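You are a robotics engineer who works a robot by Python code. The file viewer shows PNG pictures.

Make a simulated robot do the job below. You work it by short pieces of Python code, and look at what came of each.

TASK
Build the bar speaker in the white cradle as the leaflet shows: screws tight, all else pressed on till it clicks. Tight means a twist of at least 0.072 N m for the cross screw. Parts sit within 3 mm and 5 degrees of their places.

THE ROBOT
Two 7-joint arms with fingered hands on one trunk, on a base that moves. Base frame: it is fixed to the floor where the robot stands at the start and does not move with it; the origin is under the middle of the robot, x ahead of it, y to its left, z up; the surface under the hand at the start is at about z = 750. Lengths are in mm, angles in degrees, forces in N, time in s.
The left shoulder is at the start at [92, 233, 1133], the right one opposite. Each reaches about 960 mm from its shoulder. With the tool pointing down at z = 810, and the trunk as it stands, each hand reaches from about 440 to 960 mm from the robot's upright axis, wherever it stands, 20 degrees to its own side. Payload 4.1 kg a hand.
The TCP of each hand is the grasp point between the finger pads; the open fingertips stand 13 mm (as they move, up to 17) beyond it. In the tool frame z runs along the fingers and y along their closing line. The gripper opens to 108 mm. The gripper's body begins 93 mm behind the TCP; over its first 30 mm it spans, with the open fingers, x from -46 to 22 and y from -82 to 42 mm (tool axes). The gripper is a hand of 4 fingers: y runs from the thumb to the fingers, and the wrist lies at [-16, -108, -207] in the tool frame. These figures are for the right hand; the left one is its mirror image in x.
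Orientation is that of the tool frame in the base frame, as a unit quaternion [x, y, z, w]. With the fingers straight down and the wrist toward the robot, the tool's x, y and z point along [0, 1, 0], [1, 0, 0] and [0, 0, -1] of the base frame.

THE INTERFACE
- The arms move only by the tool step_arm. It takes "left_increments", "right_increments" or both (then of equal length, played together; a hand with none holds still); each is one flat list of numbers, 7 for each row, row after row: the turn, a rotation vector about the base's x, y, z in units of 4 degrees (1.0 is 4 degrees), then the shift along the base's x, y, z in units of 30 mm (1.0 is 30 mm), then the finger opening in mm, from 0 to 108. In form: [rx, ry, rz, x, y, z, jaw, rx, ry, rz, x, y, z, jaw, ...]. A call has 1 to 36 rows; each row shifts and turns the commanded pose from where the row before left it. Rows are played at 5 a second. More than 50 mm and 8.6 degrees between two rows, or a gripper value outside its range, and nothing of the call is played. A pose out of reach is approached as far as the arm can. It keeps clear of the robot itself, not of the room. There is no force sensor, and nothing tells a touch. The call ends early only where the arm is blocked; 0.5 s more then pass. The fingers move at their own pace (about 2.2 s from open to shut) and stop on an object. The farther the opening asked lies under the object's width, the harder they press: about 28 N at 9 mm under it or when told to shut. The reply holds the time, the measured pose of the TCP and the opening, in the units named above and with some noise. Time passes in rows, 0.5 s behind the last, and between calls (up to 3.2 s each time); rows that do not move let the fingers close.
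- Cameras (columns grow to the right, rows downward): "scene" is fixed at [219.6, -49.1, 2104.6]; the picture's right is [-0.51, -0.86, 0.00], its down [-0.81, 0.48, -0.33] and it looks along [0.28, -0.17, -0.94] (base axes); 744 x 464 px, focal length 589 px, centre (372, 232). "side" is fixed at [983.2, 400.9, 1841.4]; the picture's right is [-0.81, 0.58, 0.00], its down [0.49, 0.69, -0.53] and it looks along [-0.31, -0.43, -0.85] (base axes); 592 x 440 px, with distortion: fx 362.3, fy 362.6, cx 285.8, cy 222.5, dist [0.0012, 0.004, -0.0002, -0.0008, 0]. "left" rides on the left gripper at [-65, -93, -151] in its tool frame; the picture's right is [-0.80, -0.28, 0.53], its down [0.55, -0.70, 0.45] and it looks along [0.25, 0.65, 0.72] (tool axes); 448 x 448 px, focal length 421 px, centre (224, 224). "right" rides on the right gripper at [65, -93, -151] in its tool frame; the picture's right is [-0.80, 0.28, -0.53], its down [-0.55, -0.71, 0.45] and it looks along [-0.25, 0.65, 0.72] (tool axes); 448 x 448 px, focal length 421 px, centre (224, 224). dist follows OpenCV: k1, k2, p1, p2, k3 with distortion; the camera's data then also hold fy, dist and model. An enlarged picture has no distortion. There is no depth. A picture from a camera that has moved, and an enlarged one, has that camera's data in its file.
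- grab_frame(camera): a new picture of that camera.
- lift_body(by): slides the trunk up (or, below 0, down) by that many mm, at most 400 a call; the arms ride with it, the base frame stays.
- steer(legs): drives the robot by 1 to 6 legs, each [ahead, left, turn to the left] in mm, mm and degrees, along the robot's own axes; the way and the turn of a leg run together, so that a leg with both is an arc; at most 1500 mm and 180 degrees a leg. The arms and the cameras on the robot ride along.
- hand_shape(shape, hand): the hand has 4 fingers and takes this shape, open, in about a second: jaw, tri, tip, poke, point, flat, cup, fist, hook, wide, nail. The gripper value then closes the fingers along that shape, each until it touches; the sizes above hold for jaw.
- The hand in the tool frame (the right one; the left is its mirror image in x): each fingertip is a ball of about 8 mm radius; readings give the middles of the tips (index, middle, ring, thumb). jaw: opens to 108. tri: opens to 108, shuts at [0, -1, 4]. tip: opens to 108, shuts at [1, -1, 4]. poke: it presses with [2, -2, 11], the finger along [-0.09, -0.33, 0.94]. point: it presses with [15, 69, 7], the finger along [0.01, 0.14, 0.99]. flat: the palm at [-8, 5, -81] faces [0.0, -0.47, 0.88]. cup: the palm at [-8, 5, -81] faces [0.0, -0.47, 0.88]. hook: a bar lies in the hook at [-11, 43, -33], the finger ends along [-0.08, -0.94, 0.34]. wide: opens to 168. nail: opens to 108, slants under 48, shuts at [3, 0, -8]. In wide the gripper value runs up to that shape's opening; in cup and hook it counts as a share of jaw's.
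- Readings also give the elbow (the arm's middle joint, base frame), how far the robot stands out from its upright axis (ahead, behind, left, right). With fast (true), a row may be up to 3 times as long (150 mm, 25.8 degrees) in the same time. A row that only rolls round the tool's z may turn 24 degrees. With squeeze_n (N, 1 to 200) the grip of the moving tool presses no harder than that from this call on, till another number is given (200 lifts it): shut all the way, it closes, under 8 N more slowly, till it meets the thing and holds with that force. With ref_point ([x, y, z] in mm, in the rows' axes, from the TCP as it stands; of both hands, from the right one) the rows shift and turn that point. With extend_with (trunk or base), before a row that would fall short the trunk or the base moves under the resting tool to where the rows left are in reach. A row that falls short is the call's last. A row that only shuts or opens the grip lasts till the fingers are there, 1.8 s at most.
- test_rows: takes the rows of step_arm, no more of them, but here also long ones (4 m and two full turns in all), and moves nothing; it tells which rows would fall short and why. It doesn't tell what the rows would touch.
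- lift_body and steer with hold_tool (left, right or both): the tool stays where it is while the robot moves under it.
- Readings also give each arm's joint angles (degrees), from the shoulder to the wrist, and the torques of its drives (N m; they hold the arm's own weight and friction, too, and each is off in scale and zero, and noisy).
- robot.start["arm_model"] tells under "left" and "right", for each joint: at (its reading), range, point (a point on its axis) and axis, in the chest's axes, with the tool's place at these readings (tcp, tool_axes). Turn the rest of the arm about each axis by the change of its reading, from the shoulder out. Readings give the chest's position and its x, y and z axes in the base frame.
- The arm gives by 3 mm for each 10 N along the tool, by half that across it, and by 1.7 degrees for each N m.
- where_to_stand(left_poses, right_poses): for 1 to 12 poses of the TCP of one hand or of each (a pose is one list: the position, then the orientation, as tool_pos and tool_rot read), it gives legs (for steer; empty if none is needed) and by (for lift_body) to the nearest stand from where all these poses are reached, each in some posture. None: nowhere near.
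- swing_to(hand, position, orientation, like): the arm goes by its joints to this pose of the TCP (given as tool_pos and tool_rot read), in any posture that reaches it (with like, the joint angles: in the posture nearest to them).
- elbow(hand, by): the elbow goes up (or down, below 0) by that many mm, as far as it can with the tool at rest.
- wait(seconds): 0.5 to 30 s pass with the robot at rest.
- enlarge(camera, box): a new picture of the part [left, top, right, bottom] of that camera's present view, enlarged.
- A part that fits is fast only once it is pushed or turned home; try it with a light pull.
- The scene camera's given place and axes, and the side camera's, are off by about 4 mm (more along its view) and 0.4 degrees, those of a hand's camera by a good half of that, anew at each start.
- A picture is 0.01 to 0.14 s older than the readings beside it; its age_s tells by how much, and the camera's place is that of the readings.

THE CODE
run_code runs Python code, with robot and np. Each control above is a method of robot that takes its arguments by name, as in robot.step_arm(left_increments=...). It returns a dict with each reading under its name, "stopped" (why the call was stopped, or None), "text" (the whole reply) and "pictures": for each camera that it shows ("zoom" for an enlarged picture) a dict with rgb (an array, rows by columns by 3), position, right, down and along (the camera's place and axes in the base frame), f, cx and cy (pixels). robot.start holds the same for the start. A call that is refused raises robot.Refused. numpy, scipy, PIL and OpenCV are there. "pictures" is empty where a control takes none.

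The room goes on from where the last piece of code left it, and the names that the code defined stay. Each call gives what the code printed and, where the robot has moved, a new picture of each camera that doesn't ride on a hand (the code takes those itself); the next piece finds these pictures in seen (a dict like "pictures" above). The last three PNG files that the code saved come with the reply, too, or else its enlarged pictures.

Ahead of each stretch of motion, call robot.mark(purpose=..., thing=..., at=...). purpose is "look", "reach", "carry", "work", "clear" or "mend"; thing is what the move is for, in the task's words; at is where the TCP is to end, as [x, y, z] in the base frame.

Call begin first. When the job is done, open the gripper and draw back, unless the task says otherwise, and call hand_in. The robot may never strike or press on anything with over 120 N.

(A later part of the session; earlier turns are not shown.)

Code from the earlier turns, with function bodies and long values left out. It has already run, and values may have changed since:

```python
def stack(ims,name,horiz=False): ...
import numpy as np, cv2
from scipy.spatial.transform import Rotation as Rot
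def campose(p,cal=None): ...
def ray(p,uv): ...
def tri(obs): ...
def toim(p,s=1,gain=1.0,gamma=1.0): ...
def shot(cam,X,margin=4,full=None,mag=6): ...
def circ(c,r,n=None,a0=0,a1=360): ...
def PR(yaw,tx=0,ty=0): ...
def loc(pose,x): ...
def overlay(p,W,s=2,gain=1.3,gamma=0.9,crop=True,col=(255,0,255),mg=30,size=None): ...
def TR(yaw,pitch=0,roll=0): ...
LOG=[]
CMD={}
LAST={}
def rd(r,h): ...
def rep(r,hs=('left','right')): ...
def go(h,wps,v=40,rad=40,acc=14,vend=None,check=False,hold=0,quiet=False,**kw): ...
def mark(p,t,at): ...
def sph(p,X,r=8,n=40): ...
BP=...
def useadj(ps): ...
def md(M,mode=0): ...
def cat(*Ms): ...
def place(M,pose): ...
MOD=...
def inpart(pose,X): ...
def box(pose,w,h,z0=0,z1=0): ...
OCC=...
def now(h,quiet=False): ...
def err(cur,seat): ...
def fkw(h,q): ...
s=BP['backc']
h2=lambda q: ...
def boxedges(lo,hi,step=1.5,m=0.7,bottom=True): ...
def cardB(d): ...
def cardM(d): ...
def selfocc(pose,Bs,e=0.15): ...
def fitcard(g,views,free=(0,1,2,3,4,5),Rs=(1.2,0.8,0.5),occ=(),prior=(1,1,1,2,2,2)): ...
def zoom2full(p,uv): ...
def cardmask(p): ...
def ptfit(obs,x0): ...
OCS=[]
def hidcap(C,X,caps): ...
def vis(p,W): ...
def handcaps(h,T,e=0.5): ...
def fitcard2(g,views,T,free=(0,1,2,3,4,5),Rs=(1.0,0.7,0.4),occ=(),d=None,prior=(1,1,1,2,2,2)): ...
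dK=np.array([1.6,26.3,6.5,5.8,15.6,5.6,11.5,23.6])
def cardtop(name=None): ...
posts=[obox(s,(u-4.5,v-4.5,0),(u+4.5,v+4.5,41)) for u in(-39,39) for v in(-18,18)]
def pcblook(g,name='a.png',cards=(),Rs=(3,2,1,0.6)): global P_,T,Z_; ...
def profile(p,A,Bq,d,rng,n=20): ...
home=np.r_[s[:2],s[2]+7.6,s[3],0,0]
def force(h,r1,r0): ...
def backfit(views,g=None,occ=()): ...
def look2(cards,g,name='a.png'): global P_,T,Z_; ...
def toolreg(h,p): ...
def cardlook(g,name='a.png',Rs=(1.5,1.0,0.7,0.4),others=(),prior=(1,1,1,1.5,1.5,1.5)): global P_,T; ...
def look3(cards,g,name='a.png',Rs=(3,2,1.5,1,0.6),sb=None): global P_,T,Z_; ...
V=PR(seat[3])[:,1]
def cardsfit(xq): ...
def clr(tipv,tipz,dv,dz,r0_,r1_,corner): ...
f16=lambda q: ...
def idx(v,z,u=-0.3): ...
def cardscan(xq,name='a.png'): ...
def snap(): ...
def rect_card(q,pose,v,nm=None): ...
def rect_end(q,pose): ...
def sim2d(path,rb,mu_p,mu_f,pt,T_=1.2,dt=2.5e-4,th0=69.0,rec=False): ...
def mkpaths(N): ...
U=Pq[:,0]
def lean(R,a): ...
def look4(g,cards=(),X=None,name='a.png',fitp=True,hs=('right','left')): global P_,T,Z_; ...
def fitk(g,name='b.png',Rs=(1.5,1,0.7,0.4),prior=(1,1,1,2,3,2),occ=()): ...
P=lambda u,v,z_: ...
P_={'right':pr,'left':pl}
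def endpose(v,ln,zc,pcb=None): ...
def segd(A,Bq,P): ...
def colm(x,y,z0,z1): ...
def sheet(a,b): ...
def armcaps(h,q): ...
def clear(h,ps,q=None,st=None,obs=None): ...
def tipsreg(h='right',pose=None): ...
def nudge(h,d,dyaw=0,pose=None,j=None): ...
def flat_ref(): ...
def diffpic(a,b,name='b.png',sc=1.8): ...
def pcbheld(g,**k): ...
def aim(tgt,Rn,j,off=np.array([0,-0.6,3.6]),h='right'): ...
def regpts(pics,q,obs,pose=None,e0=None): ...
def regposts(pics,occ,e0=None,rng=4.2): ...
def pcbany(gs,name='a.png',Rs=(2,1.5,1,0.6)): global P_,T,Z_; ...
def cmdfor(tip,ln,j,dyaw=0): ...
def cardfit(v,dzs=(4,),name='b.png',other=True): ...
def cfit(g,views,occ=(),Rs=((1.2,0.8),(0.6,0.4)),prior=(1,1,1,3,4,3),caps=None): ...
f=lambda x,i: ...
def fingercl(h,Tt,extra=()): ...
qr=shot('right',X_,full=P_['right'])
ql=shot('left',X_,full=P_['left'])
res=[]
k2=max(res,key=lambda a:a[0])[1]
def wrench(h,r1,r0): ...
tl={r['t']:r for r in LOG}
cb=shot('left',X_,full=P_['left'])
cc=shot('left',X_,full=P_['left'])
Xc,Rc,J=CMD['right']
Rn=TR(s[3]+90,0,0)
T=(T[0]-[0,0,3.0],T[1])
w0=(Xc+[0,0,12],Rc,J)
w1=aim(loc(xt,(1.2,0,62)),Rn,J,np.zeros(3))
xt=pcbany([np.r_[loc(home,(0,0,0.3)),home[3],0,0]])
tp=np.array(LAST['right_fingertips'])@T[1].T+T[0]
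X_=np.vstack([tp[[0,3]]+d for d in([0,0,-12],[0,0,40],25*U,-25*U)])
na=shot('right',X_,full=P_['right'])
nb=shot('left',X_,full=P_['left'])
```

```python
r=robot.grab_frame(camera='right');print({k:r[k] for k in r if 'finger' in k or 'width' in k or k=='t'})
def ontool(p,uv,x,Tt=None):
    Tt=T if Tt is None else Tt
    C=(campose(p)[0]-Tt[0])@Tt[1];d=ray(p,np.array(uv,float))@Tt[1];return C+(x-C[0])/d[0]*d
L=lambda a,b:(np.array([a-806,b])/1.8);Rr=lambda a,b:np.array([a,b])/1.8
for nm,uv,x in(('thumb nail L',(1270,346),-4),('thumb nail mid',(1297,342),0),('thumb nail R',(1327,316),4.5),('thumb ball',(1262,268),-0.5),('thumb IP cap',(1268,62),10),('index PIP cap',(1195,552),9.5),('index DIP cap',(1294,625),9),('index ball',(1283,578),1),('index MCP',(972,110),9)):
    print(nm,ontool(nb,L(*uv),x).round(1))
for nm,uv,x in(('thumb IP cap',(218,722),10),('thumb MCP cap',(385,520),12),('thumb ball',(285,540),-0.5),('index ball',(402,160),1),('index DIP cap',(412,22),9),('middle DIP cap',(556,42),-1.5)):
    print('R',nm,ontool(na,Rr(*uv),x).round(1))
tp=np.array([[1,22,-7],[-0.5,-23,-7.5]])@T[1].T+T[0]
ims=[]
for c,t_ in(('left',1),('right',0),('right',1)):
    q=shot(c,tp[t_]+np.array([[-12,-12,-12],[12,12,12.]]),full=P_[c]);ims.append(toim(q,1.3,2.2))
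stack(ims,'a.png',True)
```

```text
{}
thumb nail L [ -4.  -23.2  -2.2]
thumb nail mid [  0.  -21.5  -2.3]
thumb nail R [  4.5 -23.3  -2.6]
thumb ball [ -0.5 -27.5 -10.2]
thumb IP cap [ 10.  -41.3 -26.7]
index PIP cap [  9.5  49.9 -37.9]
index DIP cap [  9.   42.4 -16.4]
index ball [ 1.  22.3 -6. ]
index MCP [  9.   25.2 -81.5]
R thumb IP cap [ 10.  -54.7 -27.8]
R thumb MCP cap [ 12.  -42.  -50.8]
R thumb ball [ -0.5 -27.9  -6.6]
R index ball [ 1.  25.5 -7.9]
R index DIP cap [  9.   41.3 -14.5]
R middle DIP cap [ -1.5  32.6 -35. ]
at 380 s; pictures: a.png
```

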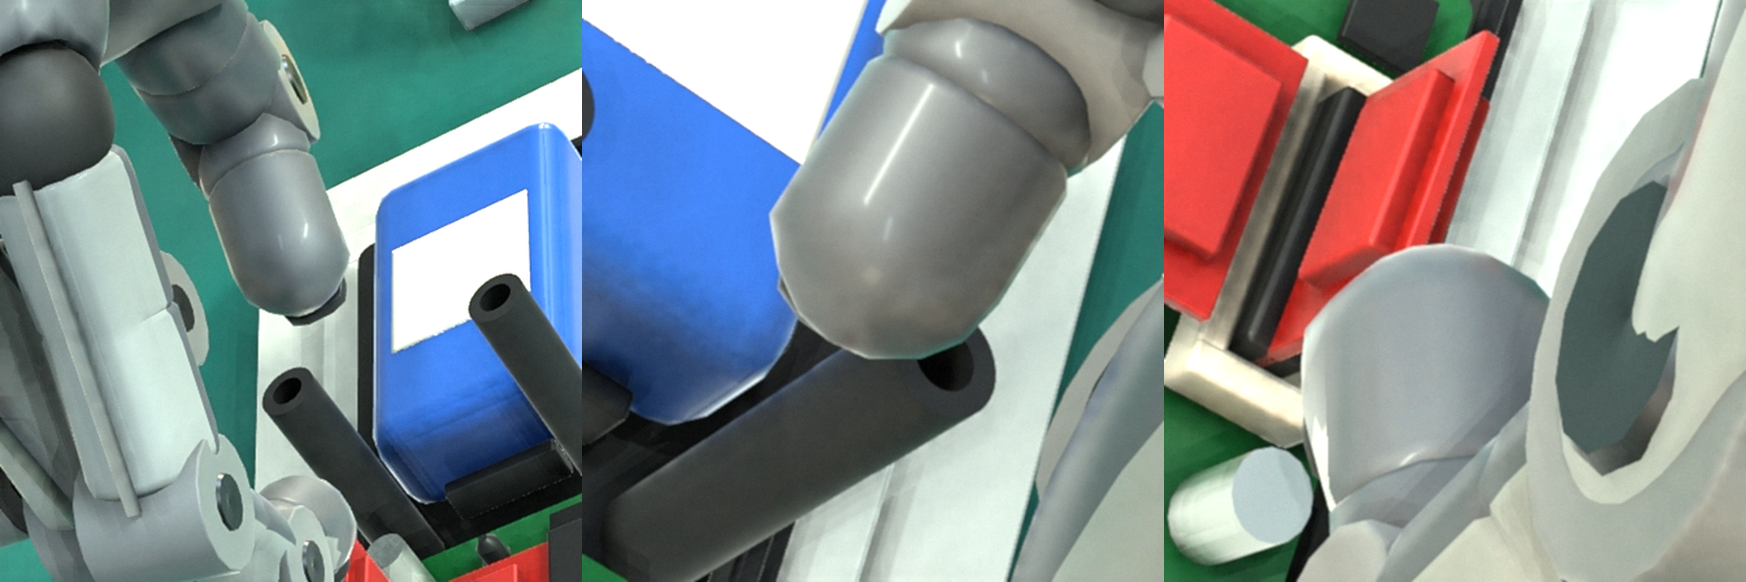

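```python
it=lambda X:((X-T[0])@T[1]).round(1)
for nm,a,b in(('thumb IP',(218,722),(1268,62)),('index DIP',(412,22),(1294,625)),('index ball',(402,160),(1283,578)),('thumb ball',(285,540),(1262,268))):
    X,e=tri([(na,Rr(*a)),(nb,L(*b))]);print(nm,it(X),e)
print(it(campose(nb)[0]),it(campose(na)[0]))
ims=[]
for q in(na,nb):
    W=cat(*[sph(q,T[0]+T[1]@np.array(c),r_) for c,r_ in(((1,21,-7),8),((-0.5,-22.5,-7.6),8.6))]);ims.append(overlay(q,W,s=1.8,crop=False,gain=1.8))
stack(ims,'a.png',True)
```

```text
thumb IP [  5.8 -52.1 -19.4] [0.34 0.34]
index DIP [  8.7  41.  -15. ] [0.47 0.47]
index ball [ 1.8 24.9 -8.5] [0.56 0.56]
thumb ball [ -0.3 -28.7  -8.9] [0.81 0.81]
[ 172.3  344.2 -283.6] [  66.4  -92.7 -151.5]
at 380 s; pictures: a.png
```

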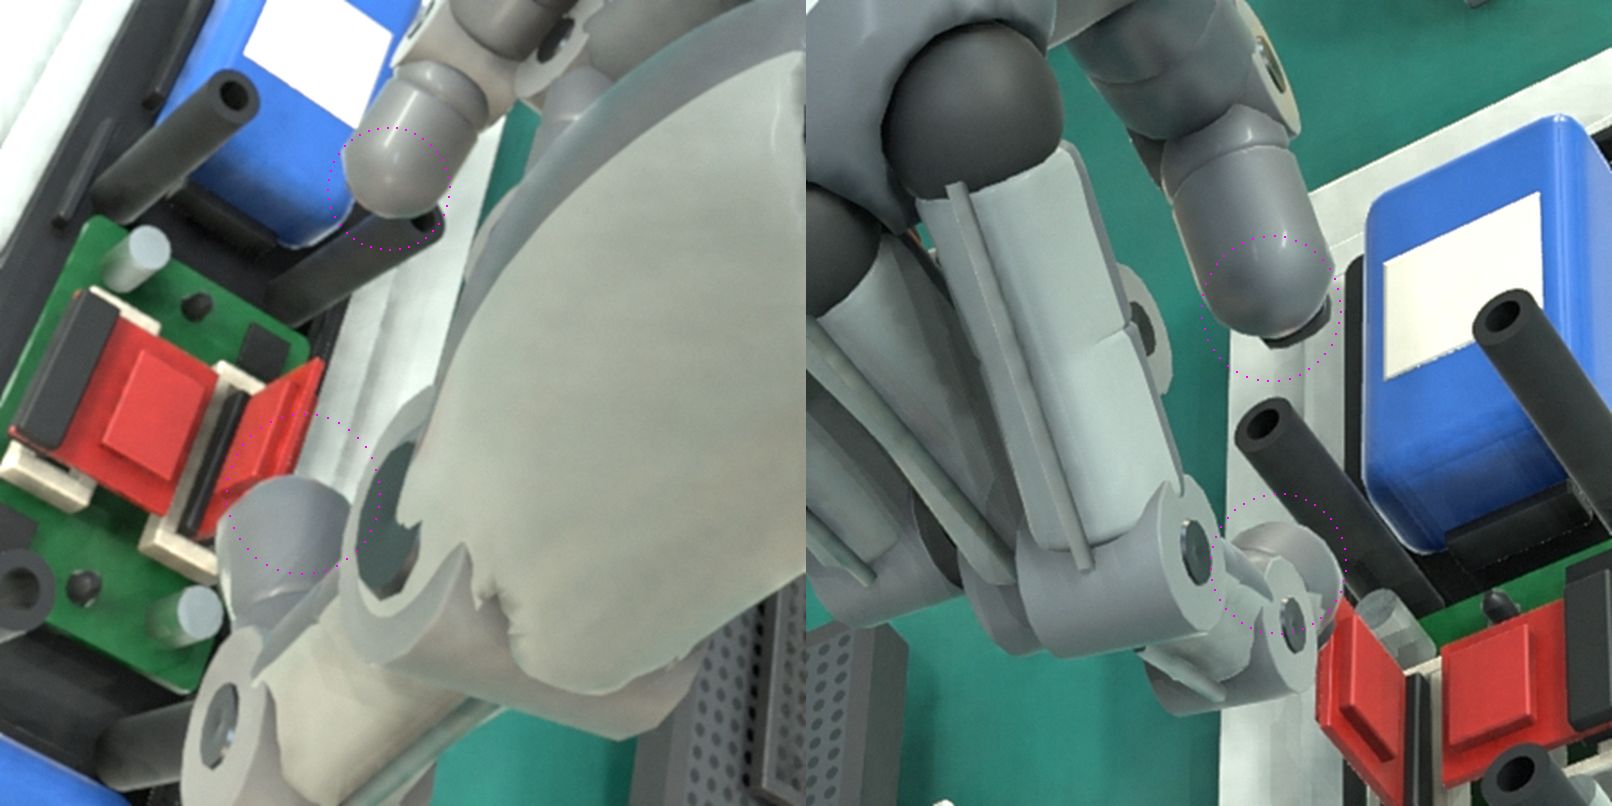

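```python
r=rep(robot.wait(seconds=0.5),('right',))
for k in('cradle','rim'):
    M=MOD[k];print(k,[(z,np.abs(M[np.abs(M[:,2]-z)<.05][:,:2]).max(0).round(1).tolist()) for z in np.unique(M[:,2].round(1))])
M=MOD['bat'];print([(z,np.abs(M[np.abs(M[:,2]-z)<.05][:,:2]).max(0).round(1).tolist()) for z in np.unique(M[:,2].round(1))])
pl=now('left');q=shot('left',loc(BP['cradle'],[(-160,-55,-16),(-60,55,0),(-160,55,0)]),full=pl);useadj([q])
stack([overlay(q,place(MOD['cradle'],BP['cradle']),s=2,crop=False,gain=1.0),toim(pl,2,1.2)],'a.png',True)
```

```text
right t 381.0 pos [525.2 -75.6 832.3] ypr [68.21  0.13  0.09] err [0.91 0.23 0.07] w 32.9
   tips [[1.6, 23.0, -8.4], [-8.7, -3.9, -52.0], [-27.3, -7.7, -61.3], [-1.0, -26.2, -9.4]] q [71.9, 15.7, -78.6, 86.0, 69.3, -46.0, 5.4] chest 1193.6
cradle [(np.float64(-16.1), [149.0, 55.0]), (np.float64(-4.1), [149.0, 55.0]), (np.float64(0.0), [128.5, 38.5])]
rim [(np.float64(-16.1), [149.0, 55.0]), (np.float64(-4.1), [149.0, 55.0]), (np.float64(0.0), [128.5, 38.5])]
[(np.float64(0.0), [12.0, 12.6])]
now left [560.9  211.49 964.97] [-90.01  -0.16  -0.19] cam-read [-0.21  1.18  0.93] now-cmd [-1.54  0.64 -0.68]
at 381 s; pictures: scene, side, a.png
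```

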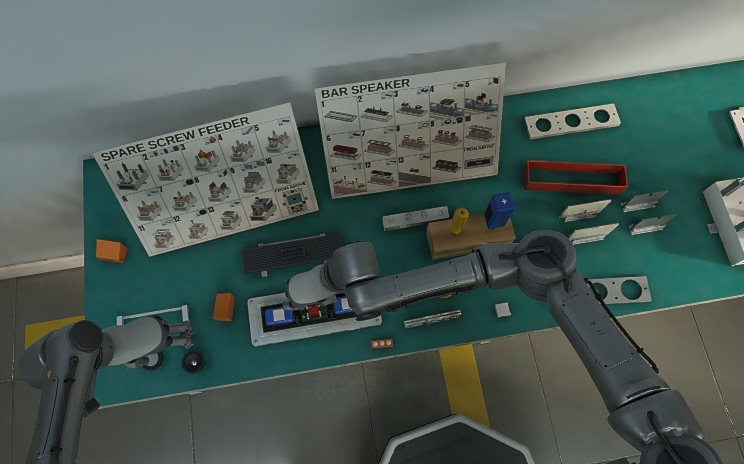

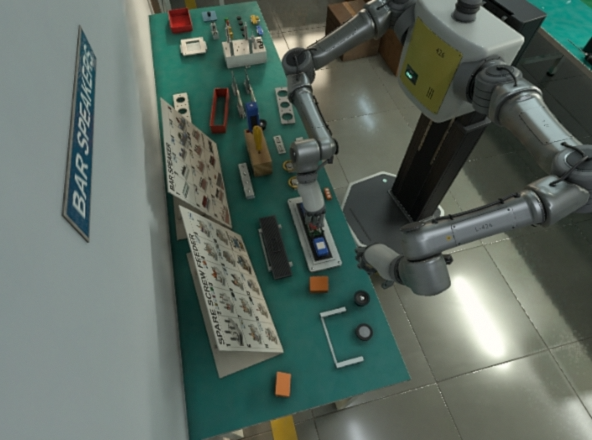

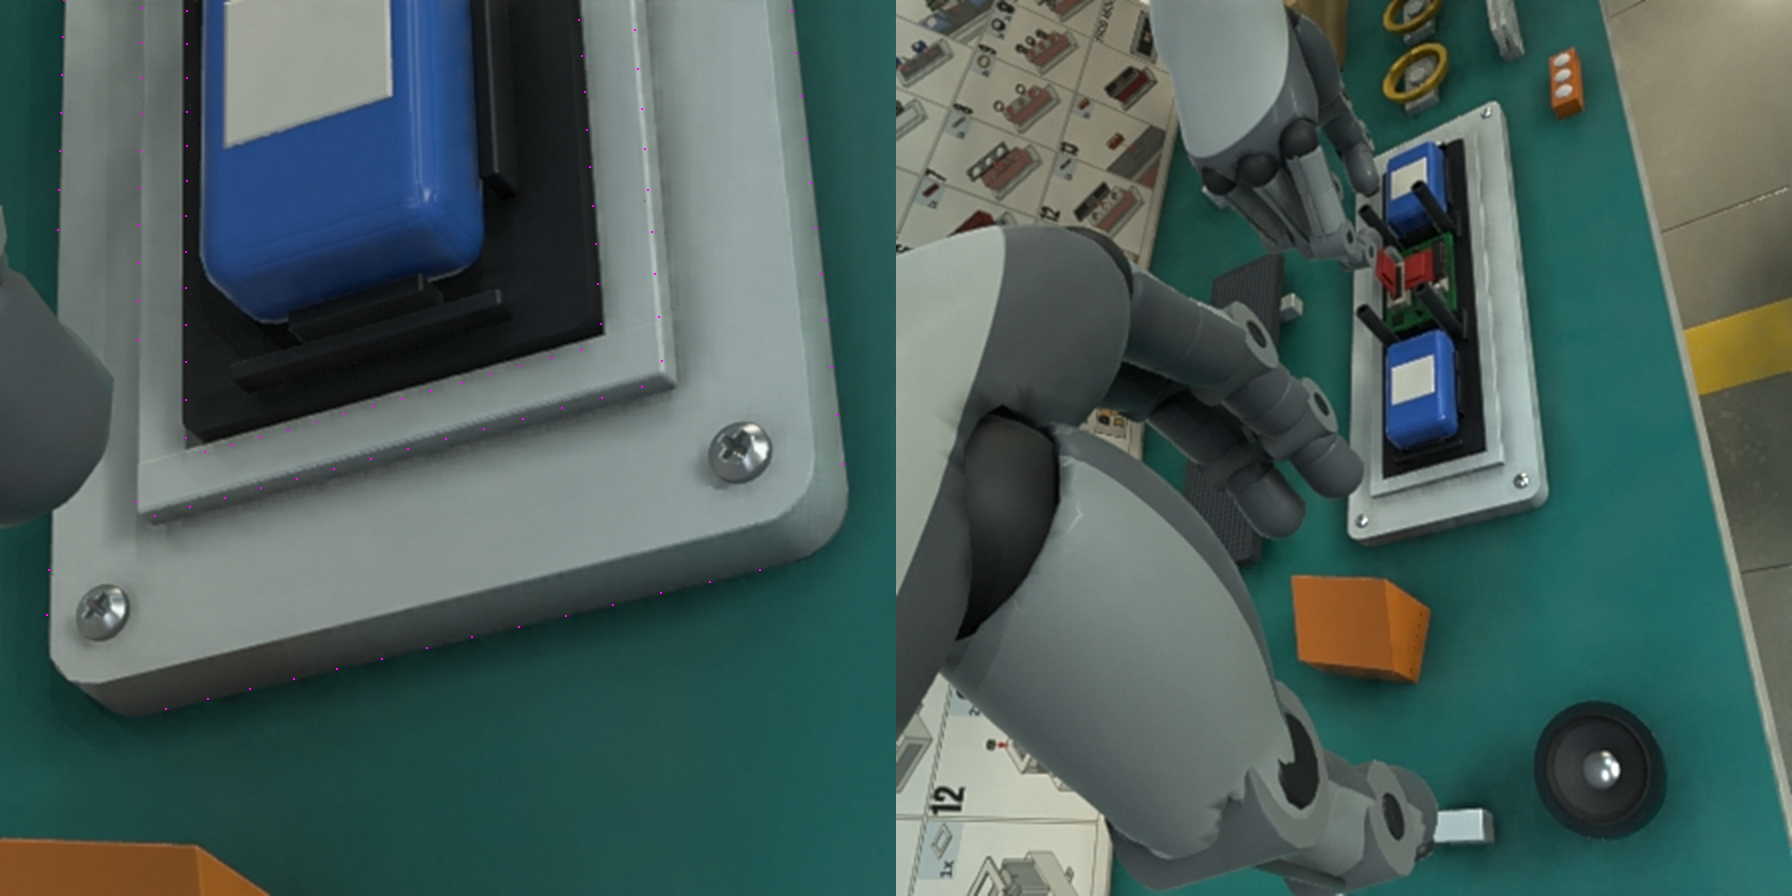

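```python
def handcaps(h,T,e=0.5):
    sx=1 if h=='right' else -1;tp=np.array(LAST[h+'_fingertips']);o=[];w=lambda a:np.asarray(a,float)@T[1].T+T[0]
    nail=LAST[h+'_shape']=='nail' and -20<tp[0][2]<-3
    for k,mcp in((0,(9,34,-84)),(1,(-10,38,-86)),(2,(-28,34,-84))):
        t=tp[k];mcp=np.array(mcp,float)*[sx,1,1]
        if t[2]>-20:
            d=t+([0,15.5,-8] if nail else [0,9.5,-14.5]);pp=d+[0,9,-22] if nail else (d+mcp)/2+[0,8+(40-min(t[1],40))*0.15+(8 if k else 0),8];o+=[(w(t),w(d),8+e),(w(d),w(d),11+e),(w(d),w(pp),9+e),(w(pp),w(mcp),11+e)]
        else:o+=[(w(t),w([t[0],0,-43]),9),(w([t[0],0,-43]),w([t[0],36,-40]),11),(w([t[0],36,-40]),w(mcp),11)]
    t=tp[3];d=t+([0,-22,-11] if nail else [0,-9.3,-21.4]);m=np.array([sx*0,-42 if nail else 0.5*d[1]-25,-54])
    o+=[(w(t),w(d),9+e),(w(d+[3,0,0]),w(d-[3,0,0]),10.5+e),(w(d),w(m),10+e),(w(m),w(m),18),(w(m),w([0,-25,-105]),19),(w([-8*sx,20,-95]),w([-12*sx,-50,-150]),36)]
    return o
def cardnow(g,name='b.png',occ=(),dg=((0,0,0),)):
    X_=box(g,40,16,-6,32);qr=shot('right',X_,full=P_['right']);ql=shot('left',X_,full=P_['left']);useadj([qr,ql]);Z_['c']=(qr,ql);res=[]
    for d in dg:
        n,x=cfit(np.r_[g[:3]+PR(s[3])@np.array(d[:3],float),g[3],g[4]+(d[3] if len(d)>3 else 0),g[5]],(qr,ql),list(posts)+list(occ));print(n,err(x,home));res.append((sum(n),x))
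    x=max(res,key=lambda a:a[0])[1];OCC[:]=selfocc(x,cardB(dK))+list(posts)+list(occ)
    stack([overlay(q,place(MOD['card'],x),s=1.8,crop=False,gain=2.0) for q in(qr,ql)],name,True);OCC[:]=[];OCS[:]=[]
    print('tips in card',tipsreg(pose=x)[[0,3]].round(1).tolist());return x
xt=pcbany([np.r_[loc(home,(0,0,0.3)),home[3],0,0]])
k2=cardnow(k2)
Rn=TR(k2[3]+90-3.0,0,0);offn=np.array([0.3,-1.6,-8.9])
tg=loc(k2,(0,0,20.6));tg[2]=xt[2]+24
print(inpart(xt,np.array(LAST['right_fingertips'])[[0,3]]@Rn.T+tg-Rn@offn),fingercl('right',(tg-[0,0,7]-Rn@offn,Rn)))
```

```text
reg [ 0.02 -0.03  0.01  0.2  -3.42  0.07] 70 / 75
reg [ 0.09 -0.02 -0.04 -0.28 -1.22 -1.2 ] 147 / 155
114 [-0.1  -0.17  0.3   0.38 -0.27 -0.06]
tips in home [[-21.2, -1.5, 62.7], [28.0, 0.8, 63.7]] in pcb [[-21.1, -1.5, 62.4], [28.1, 0.5, 63.4]]
[79, 94] [  1.04 -20.04   8.47   0.84 -88.15   0.22]
tips in card [[-22.2, -53.5, 20.5], [27.1, -54.6, 22.3]]
[[-23.72   0.4   23.53]
 [ 25.55   0.81  24.48]] ([np.float64(4.7), np.float64(1.7), np.float64(3.7), np.float64(7.4), np.float64(29.4), np.float64(0.4), np.float64(0.4), np.float64(30.0), np.float64(2.9), np.float64(2.9), np.float64(4.1), np.float64(2.2), np.float64(4.8), np.float64(10.5), np.float64(9.5), np.float64(31.4)], np.float64(7.5))
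at 381 s; pictures: a.png, b.png
```

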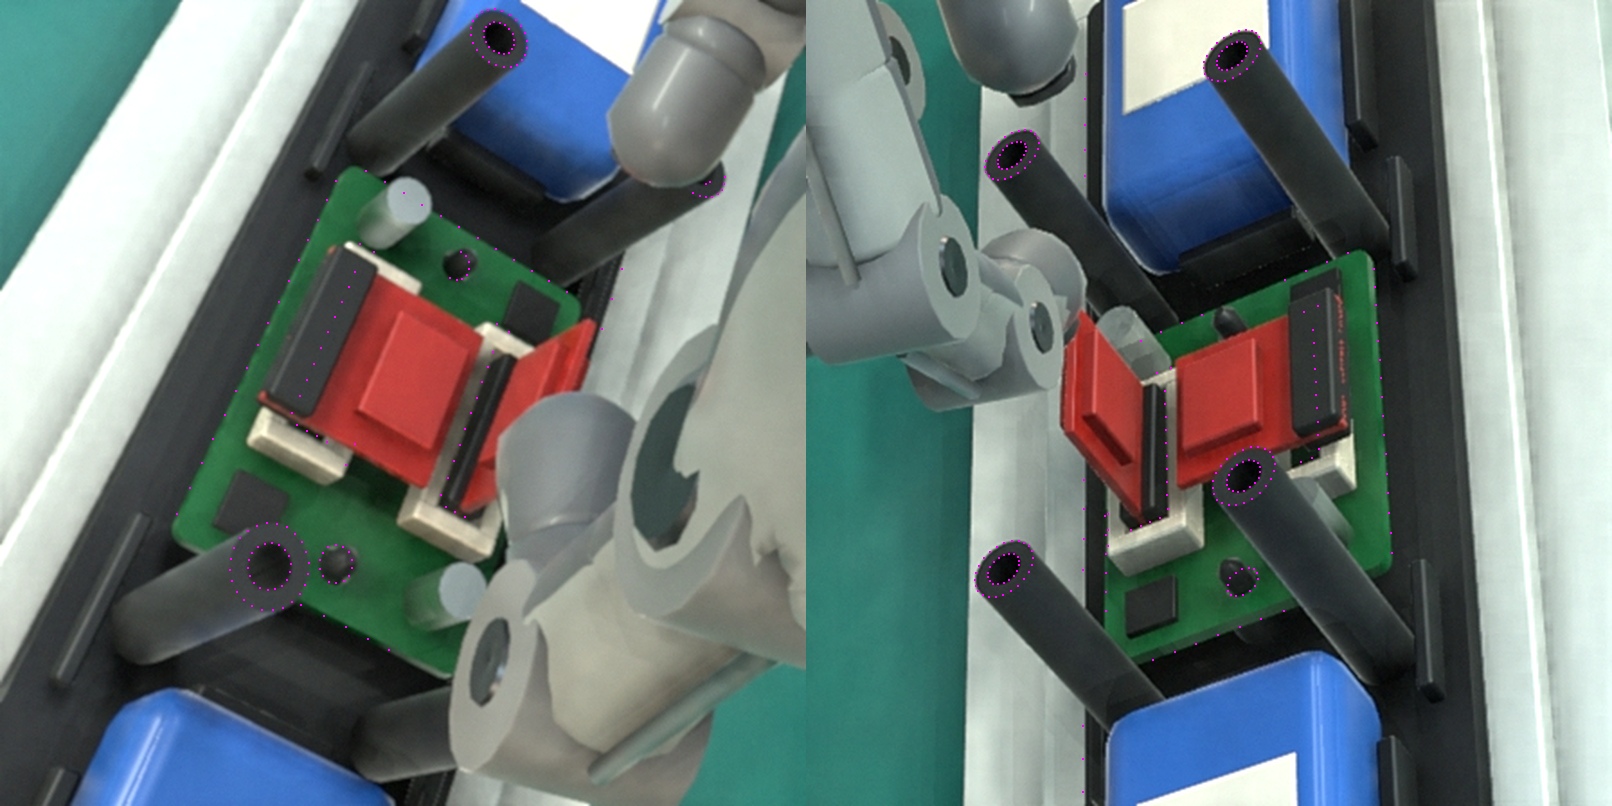

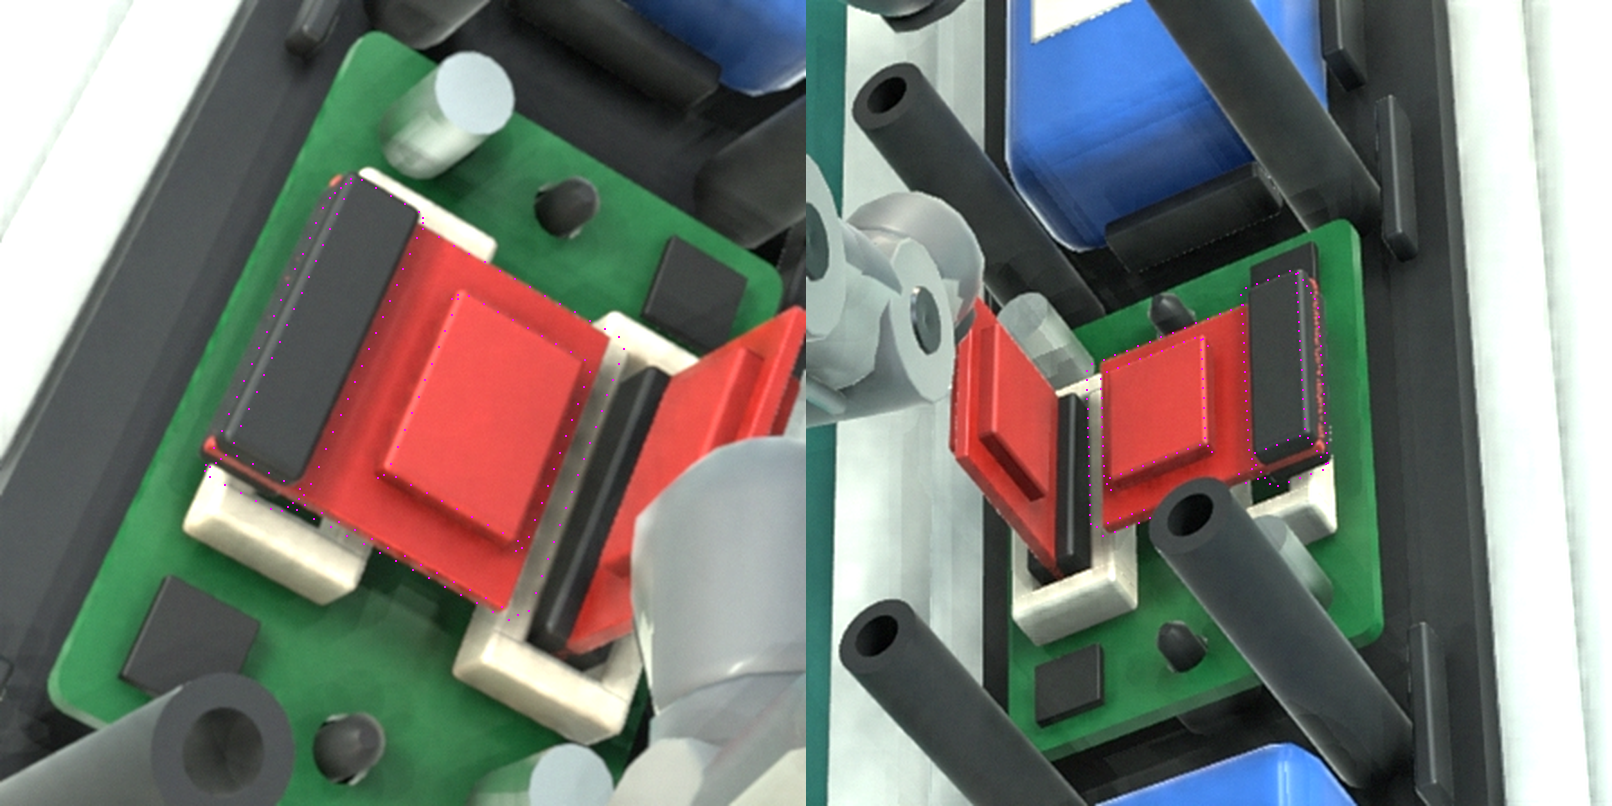

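```python
k2=cardnow(k2,dg=((0,-0.8,0.3,-2),(0,-1.3,0.3,-2),(0.3,-0.8,0,-1)))
r=tl_=[a for a in LOG if a['t']==372.5][0];X,R=rd(r,'right');sv=dict(LAST);LAST.update(r)
Tt=(loc(home,(0.7,-15.85,19.65))-R@np.array([0,-1.4,3.2]),R);print(fingercl('right',Tt));LAST.update(sv)
# curled middle finger's joints
for c in('left','right'):
    X_=T[0]+np.array([[-40,10,-70],[10,55,-25],[-40,55,-25],[10,10,-70]])@T[1].T;q=shot(c,X_,full=P_[c]);useadj([q]);Z_[c+'k']=q
W=lambda q:cat(*[sph(q,T[0]+T[1]@np.array(c_),r_) for c_,r_ in(((-9,36,-40),11),((-27,36,-40),11),((1,48,-38),9))])
stack([overlay(Z_[c+'k'],W(Z_[c+'k']),s=1.8,crop=False,gain=1.8) for c in('right','left')],'a.png',True)
```

```text
[125, 104] [  0.66 -20.94   8.96  -0.76 -90.05  -0.59]
[121, 104] [  0.68 -20.93   8.92  -0.69 -89.93  -0.57]
[122, 105] [  0.66 -20.94   8.95  -0.76 -90.04  -0.57]
tips in card [[-21.7, -53.9, 19.2], [27.5, -54.6, 21.9]]
([np.float64(3.1), np.float64(0.1), np.float64(2.1), np.float64(10.9), np.float64(26.8), np.float64(0.5), np.float64(0.5), np.float64(26.8), np.float64(0.8), np.float64(0.8), np.float64(2.6), np.float64(0.6), np.float64(2.9), np.float64(6.8), np.float64(5.8), np.float64(31.3)], np.float64(11.0))
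at 381 s; pictures: b.png, a.png
```

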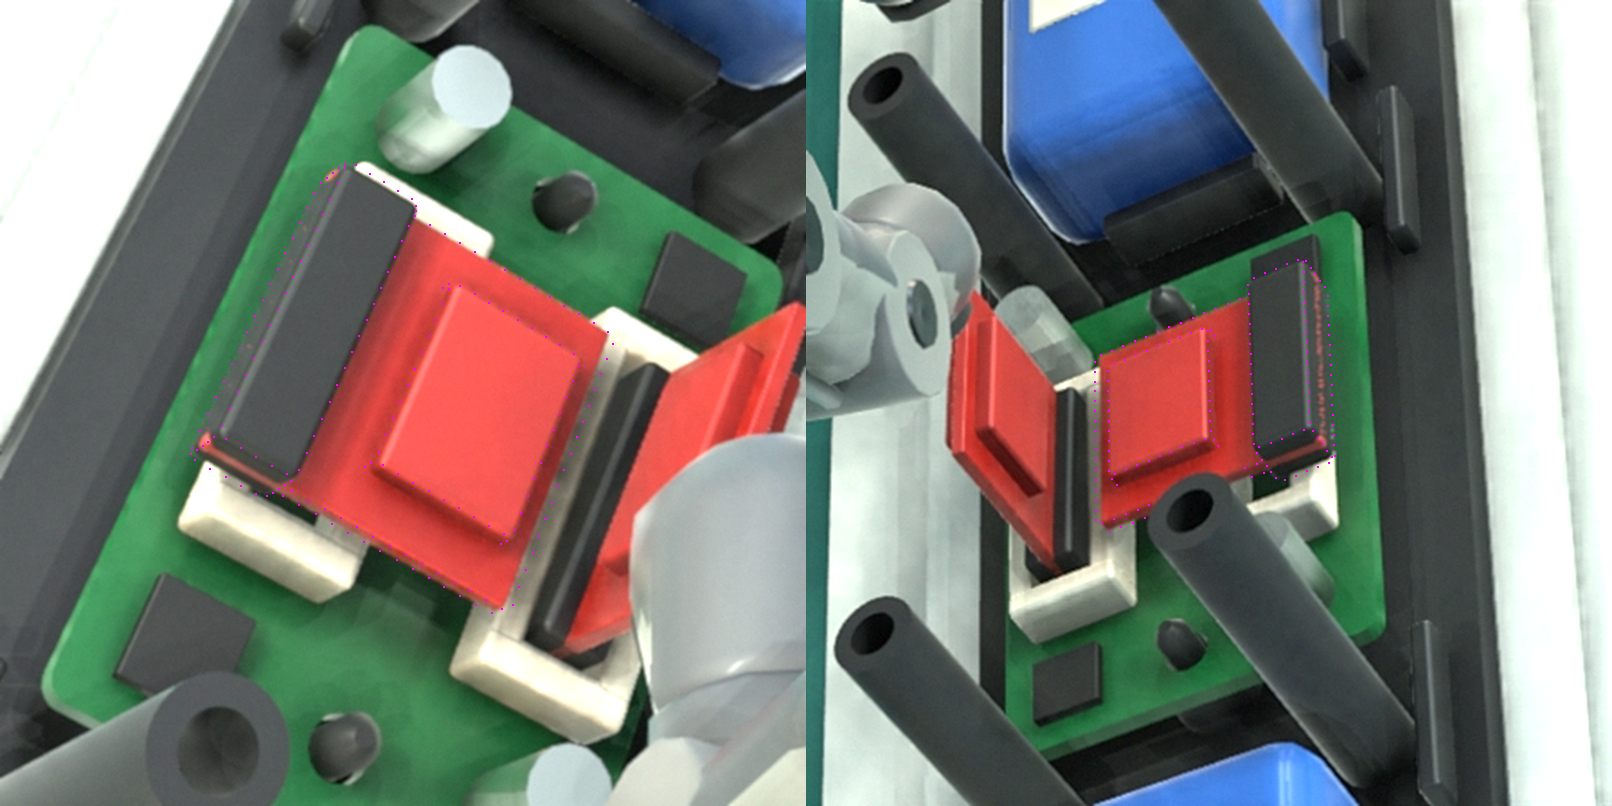

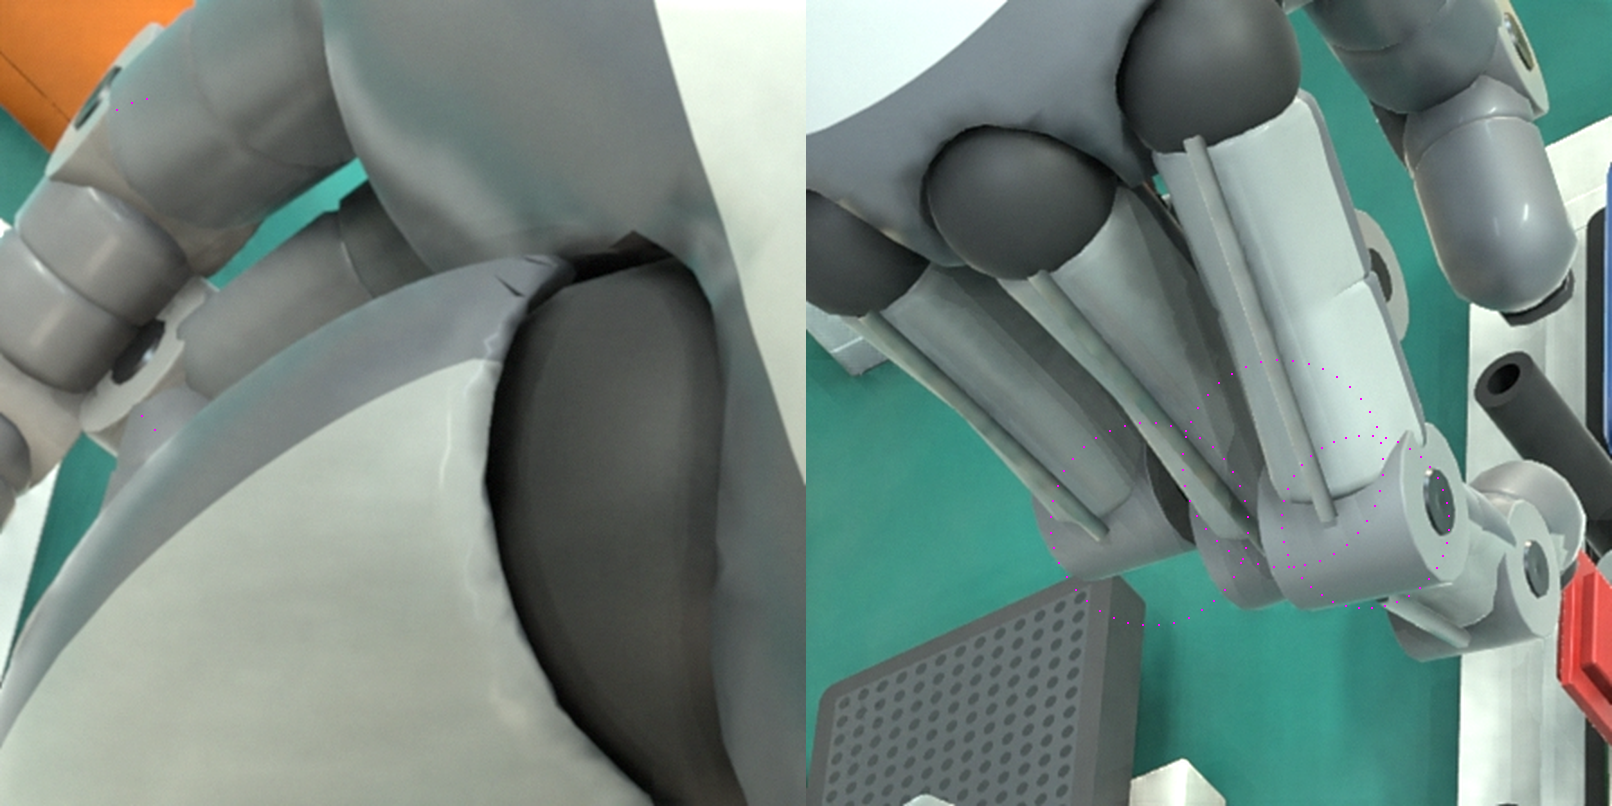

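```python
Rn=lean(TR(k2[3]+90-2.0,0,0),-7);offn=np.array([0.3,-1.6,-8.9])
w1=aim(loc(home,(0.7,-1.0,45)),Rn,34,offn);w2=aim(loc(home,(0.7,-1.0,23)),Rn,34,offn)
mark('mend','red card',w2[0]-[0,0,6])
r0=LOG[-1]
go('right',[w1,w2],v=8,rad=3,acc=3)
xt=pcbany([np.r_[loc(home,(0,0,0.3)),home[3],0,0]])
def nailpics(c,name='b.png',half=(26,10,10)):
    X_=np.array([c+a*half[0]*U+b_*half[1]*V+[0,0,d*half[2]] for a in(-1,1) for b_ in(-1,1) for d in(-1,1)])
    qs=[shot(h,X_,full=P_[h]) for h in('right','left')];useadj(qs);stack([toim(q,1.9,2.1) for q in qs],name,True);return qs
nq=nailpics(loc(home,(0.7,0,13)))
```

```text
right t 383.3 pos [526.5 -73.3 791.9] ypr [65.84 -0.18 -6.88] err [ 0.74  0.26 -0.27] w 34.0
   tips [[0.7, 25.1, -8.1], [-8.9, -3.6, -50.9], [-26.7, -8.7, -59.5], [-1.1, -24.7, -8.7]] q [67.3, 13.8, -81.9, 85.9, 52.1, -44.5, 13.6] chest 1193.6
reg [ 0.01 -0.    0.07  0.04 -3.48 -0.44] 48 / 50
reg [ 0.04 -0.08 -0.07 -0.34 -0.91 -1.23] 72 / 75
77 [ 0.09 -0.09  0.3   0.39  0.25 -0.08]
tips in home [[-26.1, -0.3, 22.5], [23.7, -0.9, 23.2]] in pcb [[-26.2, 0.0, 22.3], [23.6, -0.9, 22.9]]
at 383 s; pictures: scene, side, a.png, b.png
```

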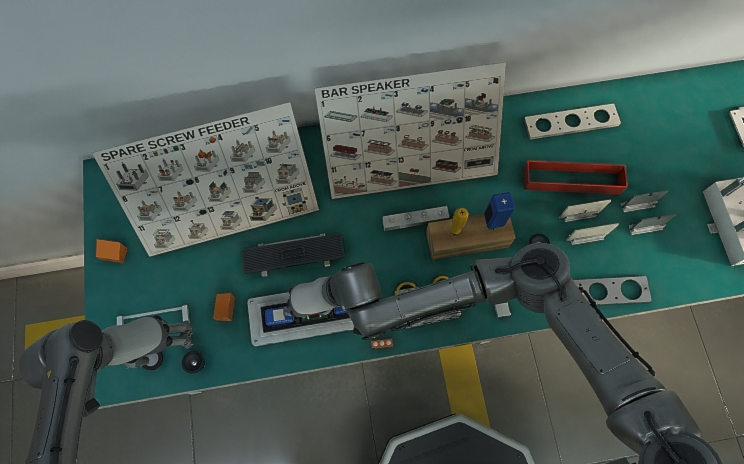

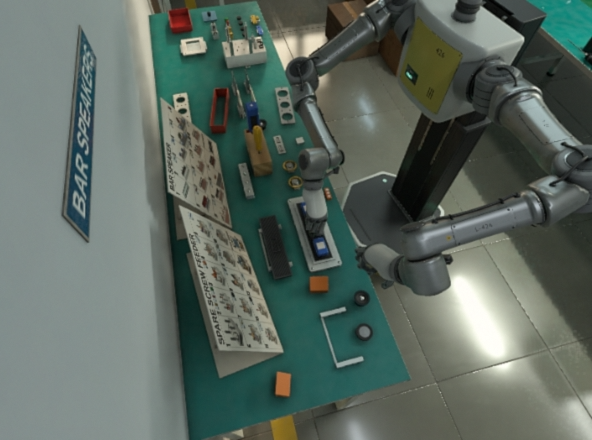

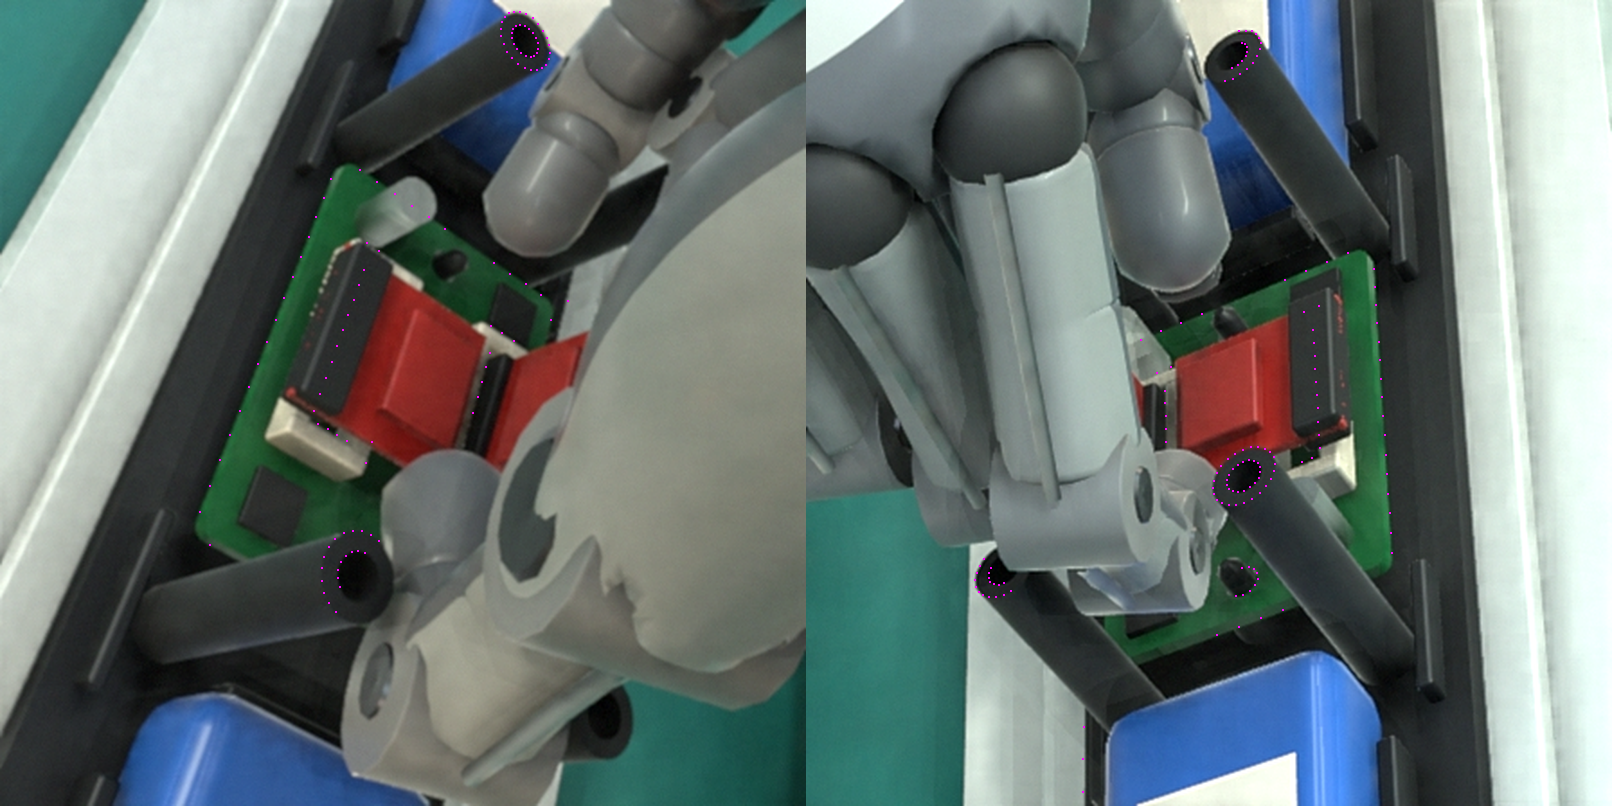

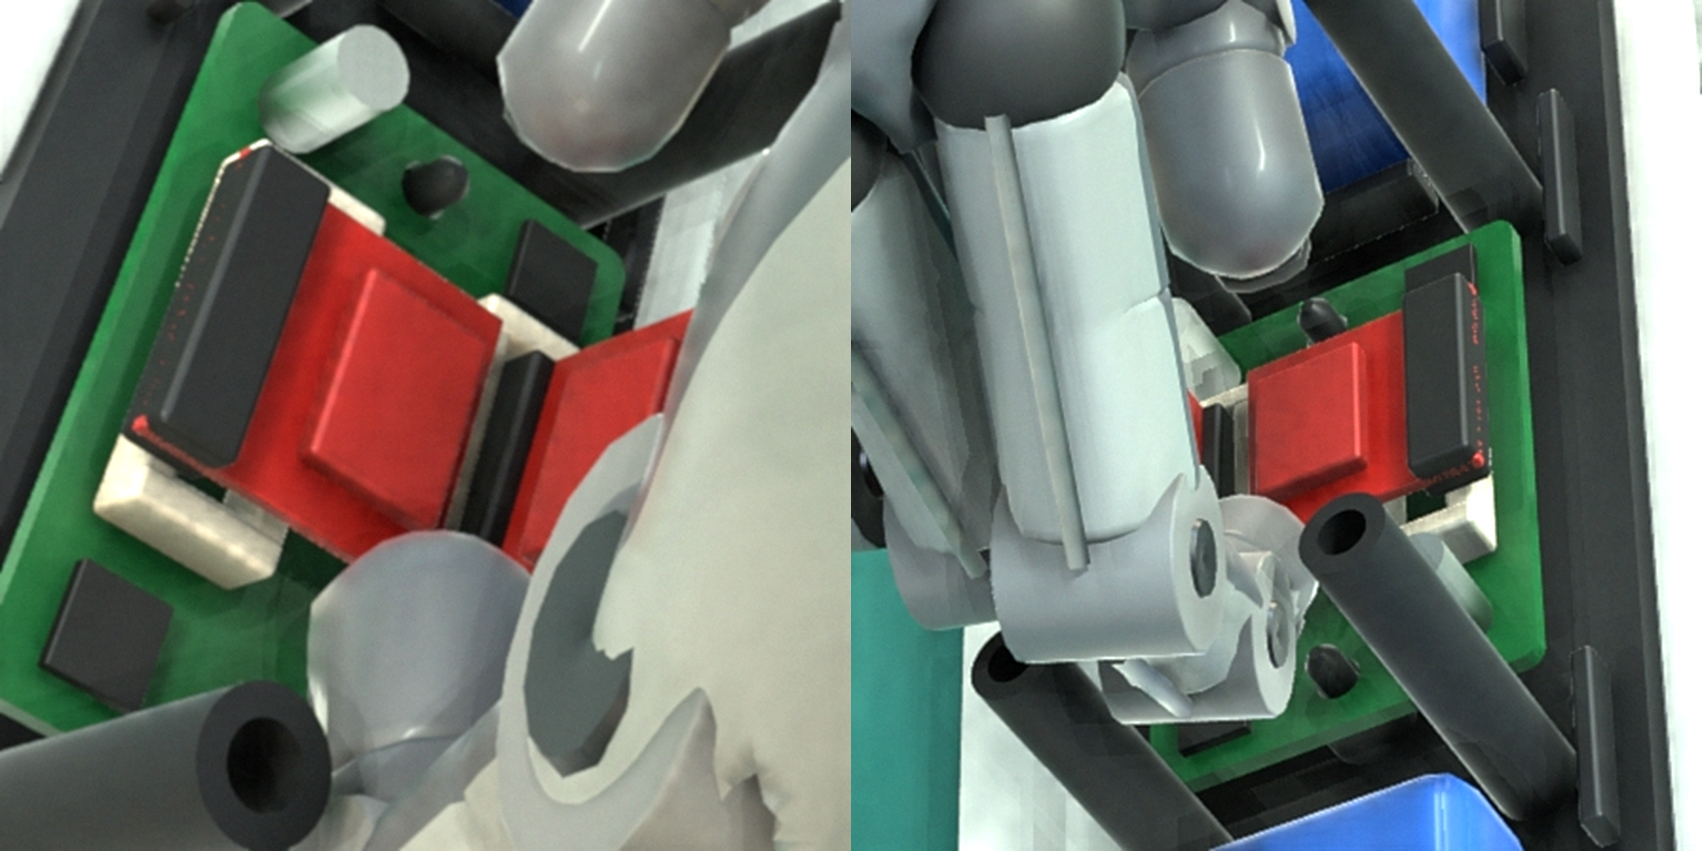

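```python
go('right',[nudge('right',(1.5,-0.3,-5.6),0.8)],v=1.6)
print(force('right',LAST,r0),force('right',LAST,LOG[-2]))
xt=pcbany([np.r_[loc(home,(0,0,0.3)),home[3],0,0]]);nq=nailpics(loc(home,(0.7,0,11)))
```

```text
right t 384.4 pos [525.9 -73.4 786. ] ypr [66.92 -0.5  -7.04] err [ 0.96  1.44 -0.57] w 34.0
   tips [[0.7, 25.1, -8.1], [-8.9, -3.6, -50.9], [-26.7, -8.7, -59.5], [-1.1, -24.7, -8.7]] q [66.8, 13.9, -82.2, 85.6, 52.6, -43.4, 12.1] chest 1193.6
[-1.19 -0.06 -1.48] [-0.53  0.05 -0.88]
reg [-0.    0.    0.04  0.83 -2.93  0.21] 33 / 33
reg [ 0.04 -0.15 -0.09 -0.47 -0.97 -1.26] 99 / 106
54 [ 0.1  -0.03  0.15  0.33  0.16 -0.18]
tips in home [[-24.6, -0.8, 16.6], [25.2, -0.6, 17.0]] in pcb [[-24.7, -0.6, 16.6], [25.1, -0.6, 16.8]]
at 384 s; pictures: scene, side, a.png, b.png
```

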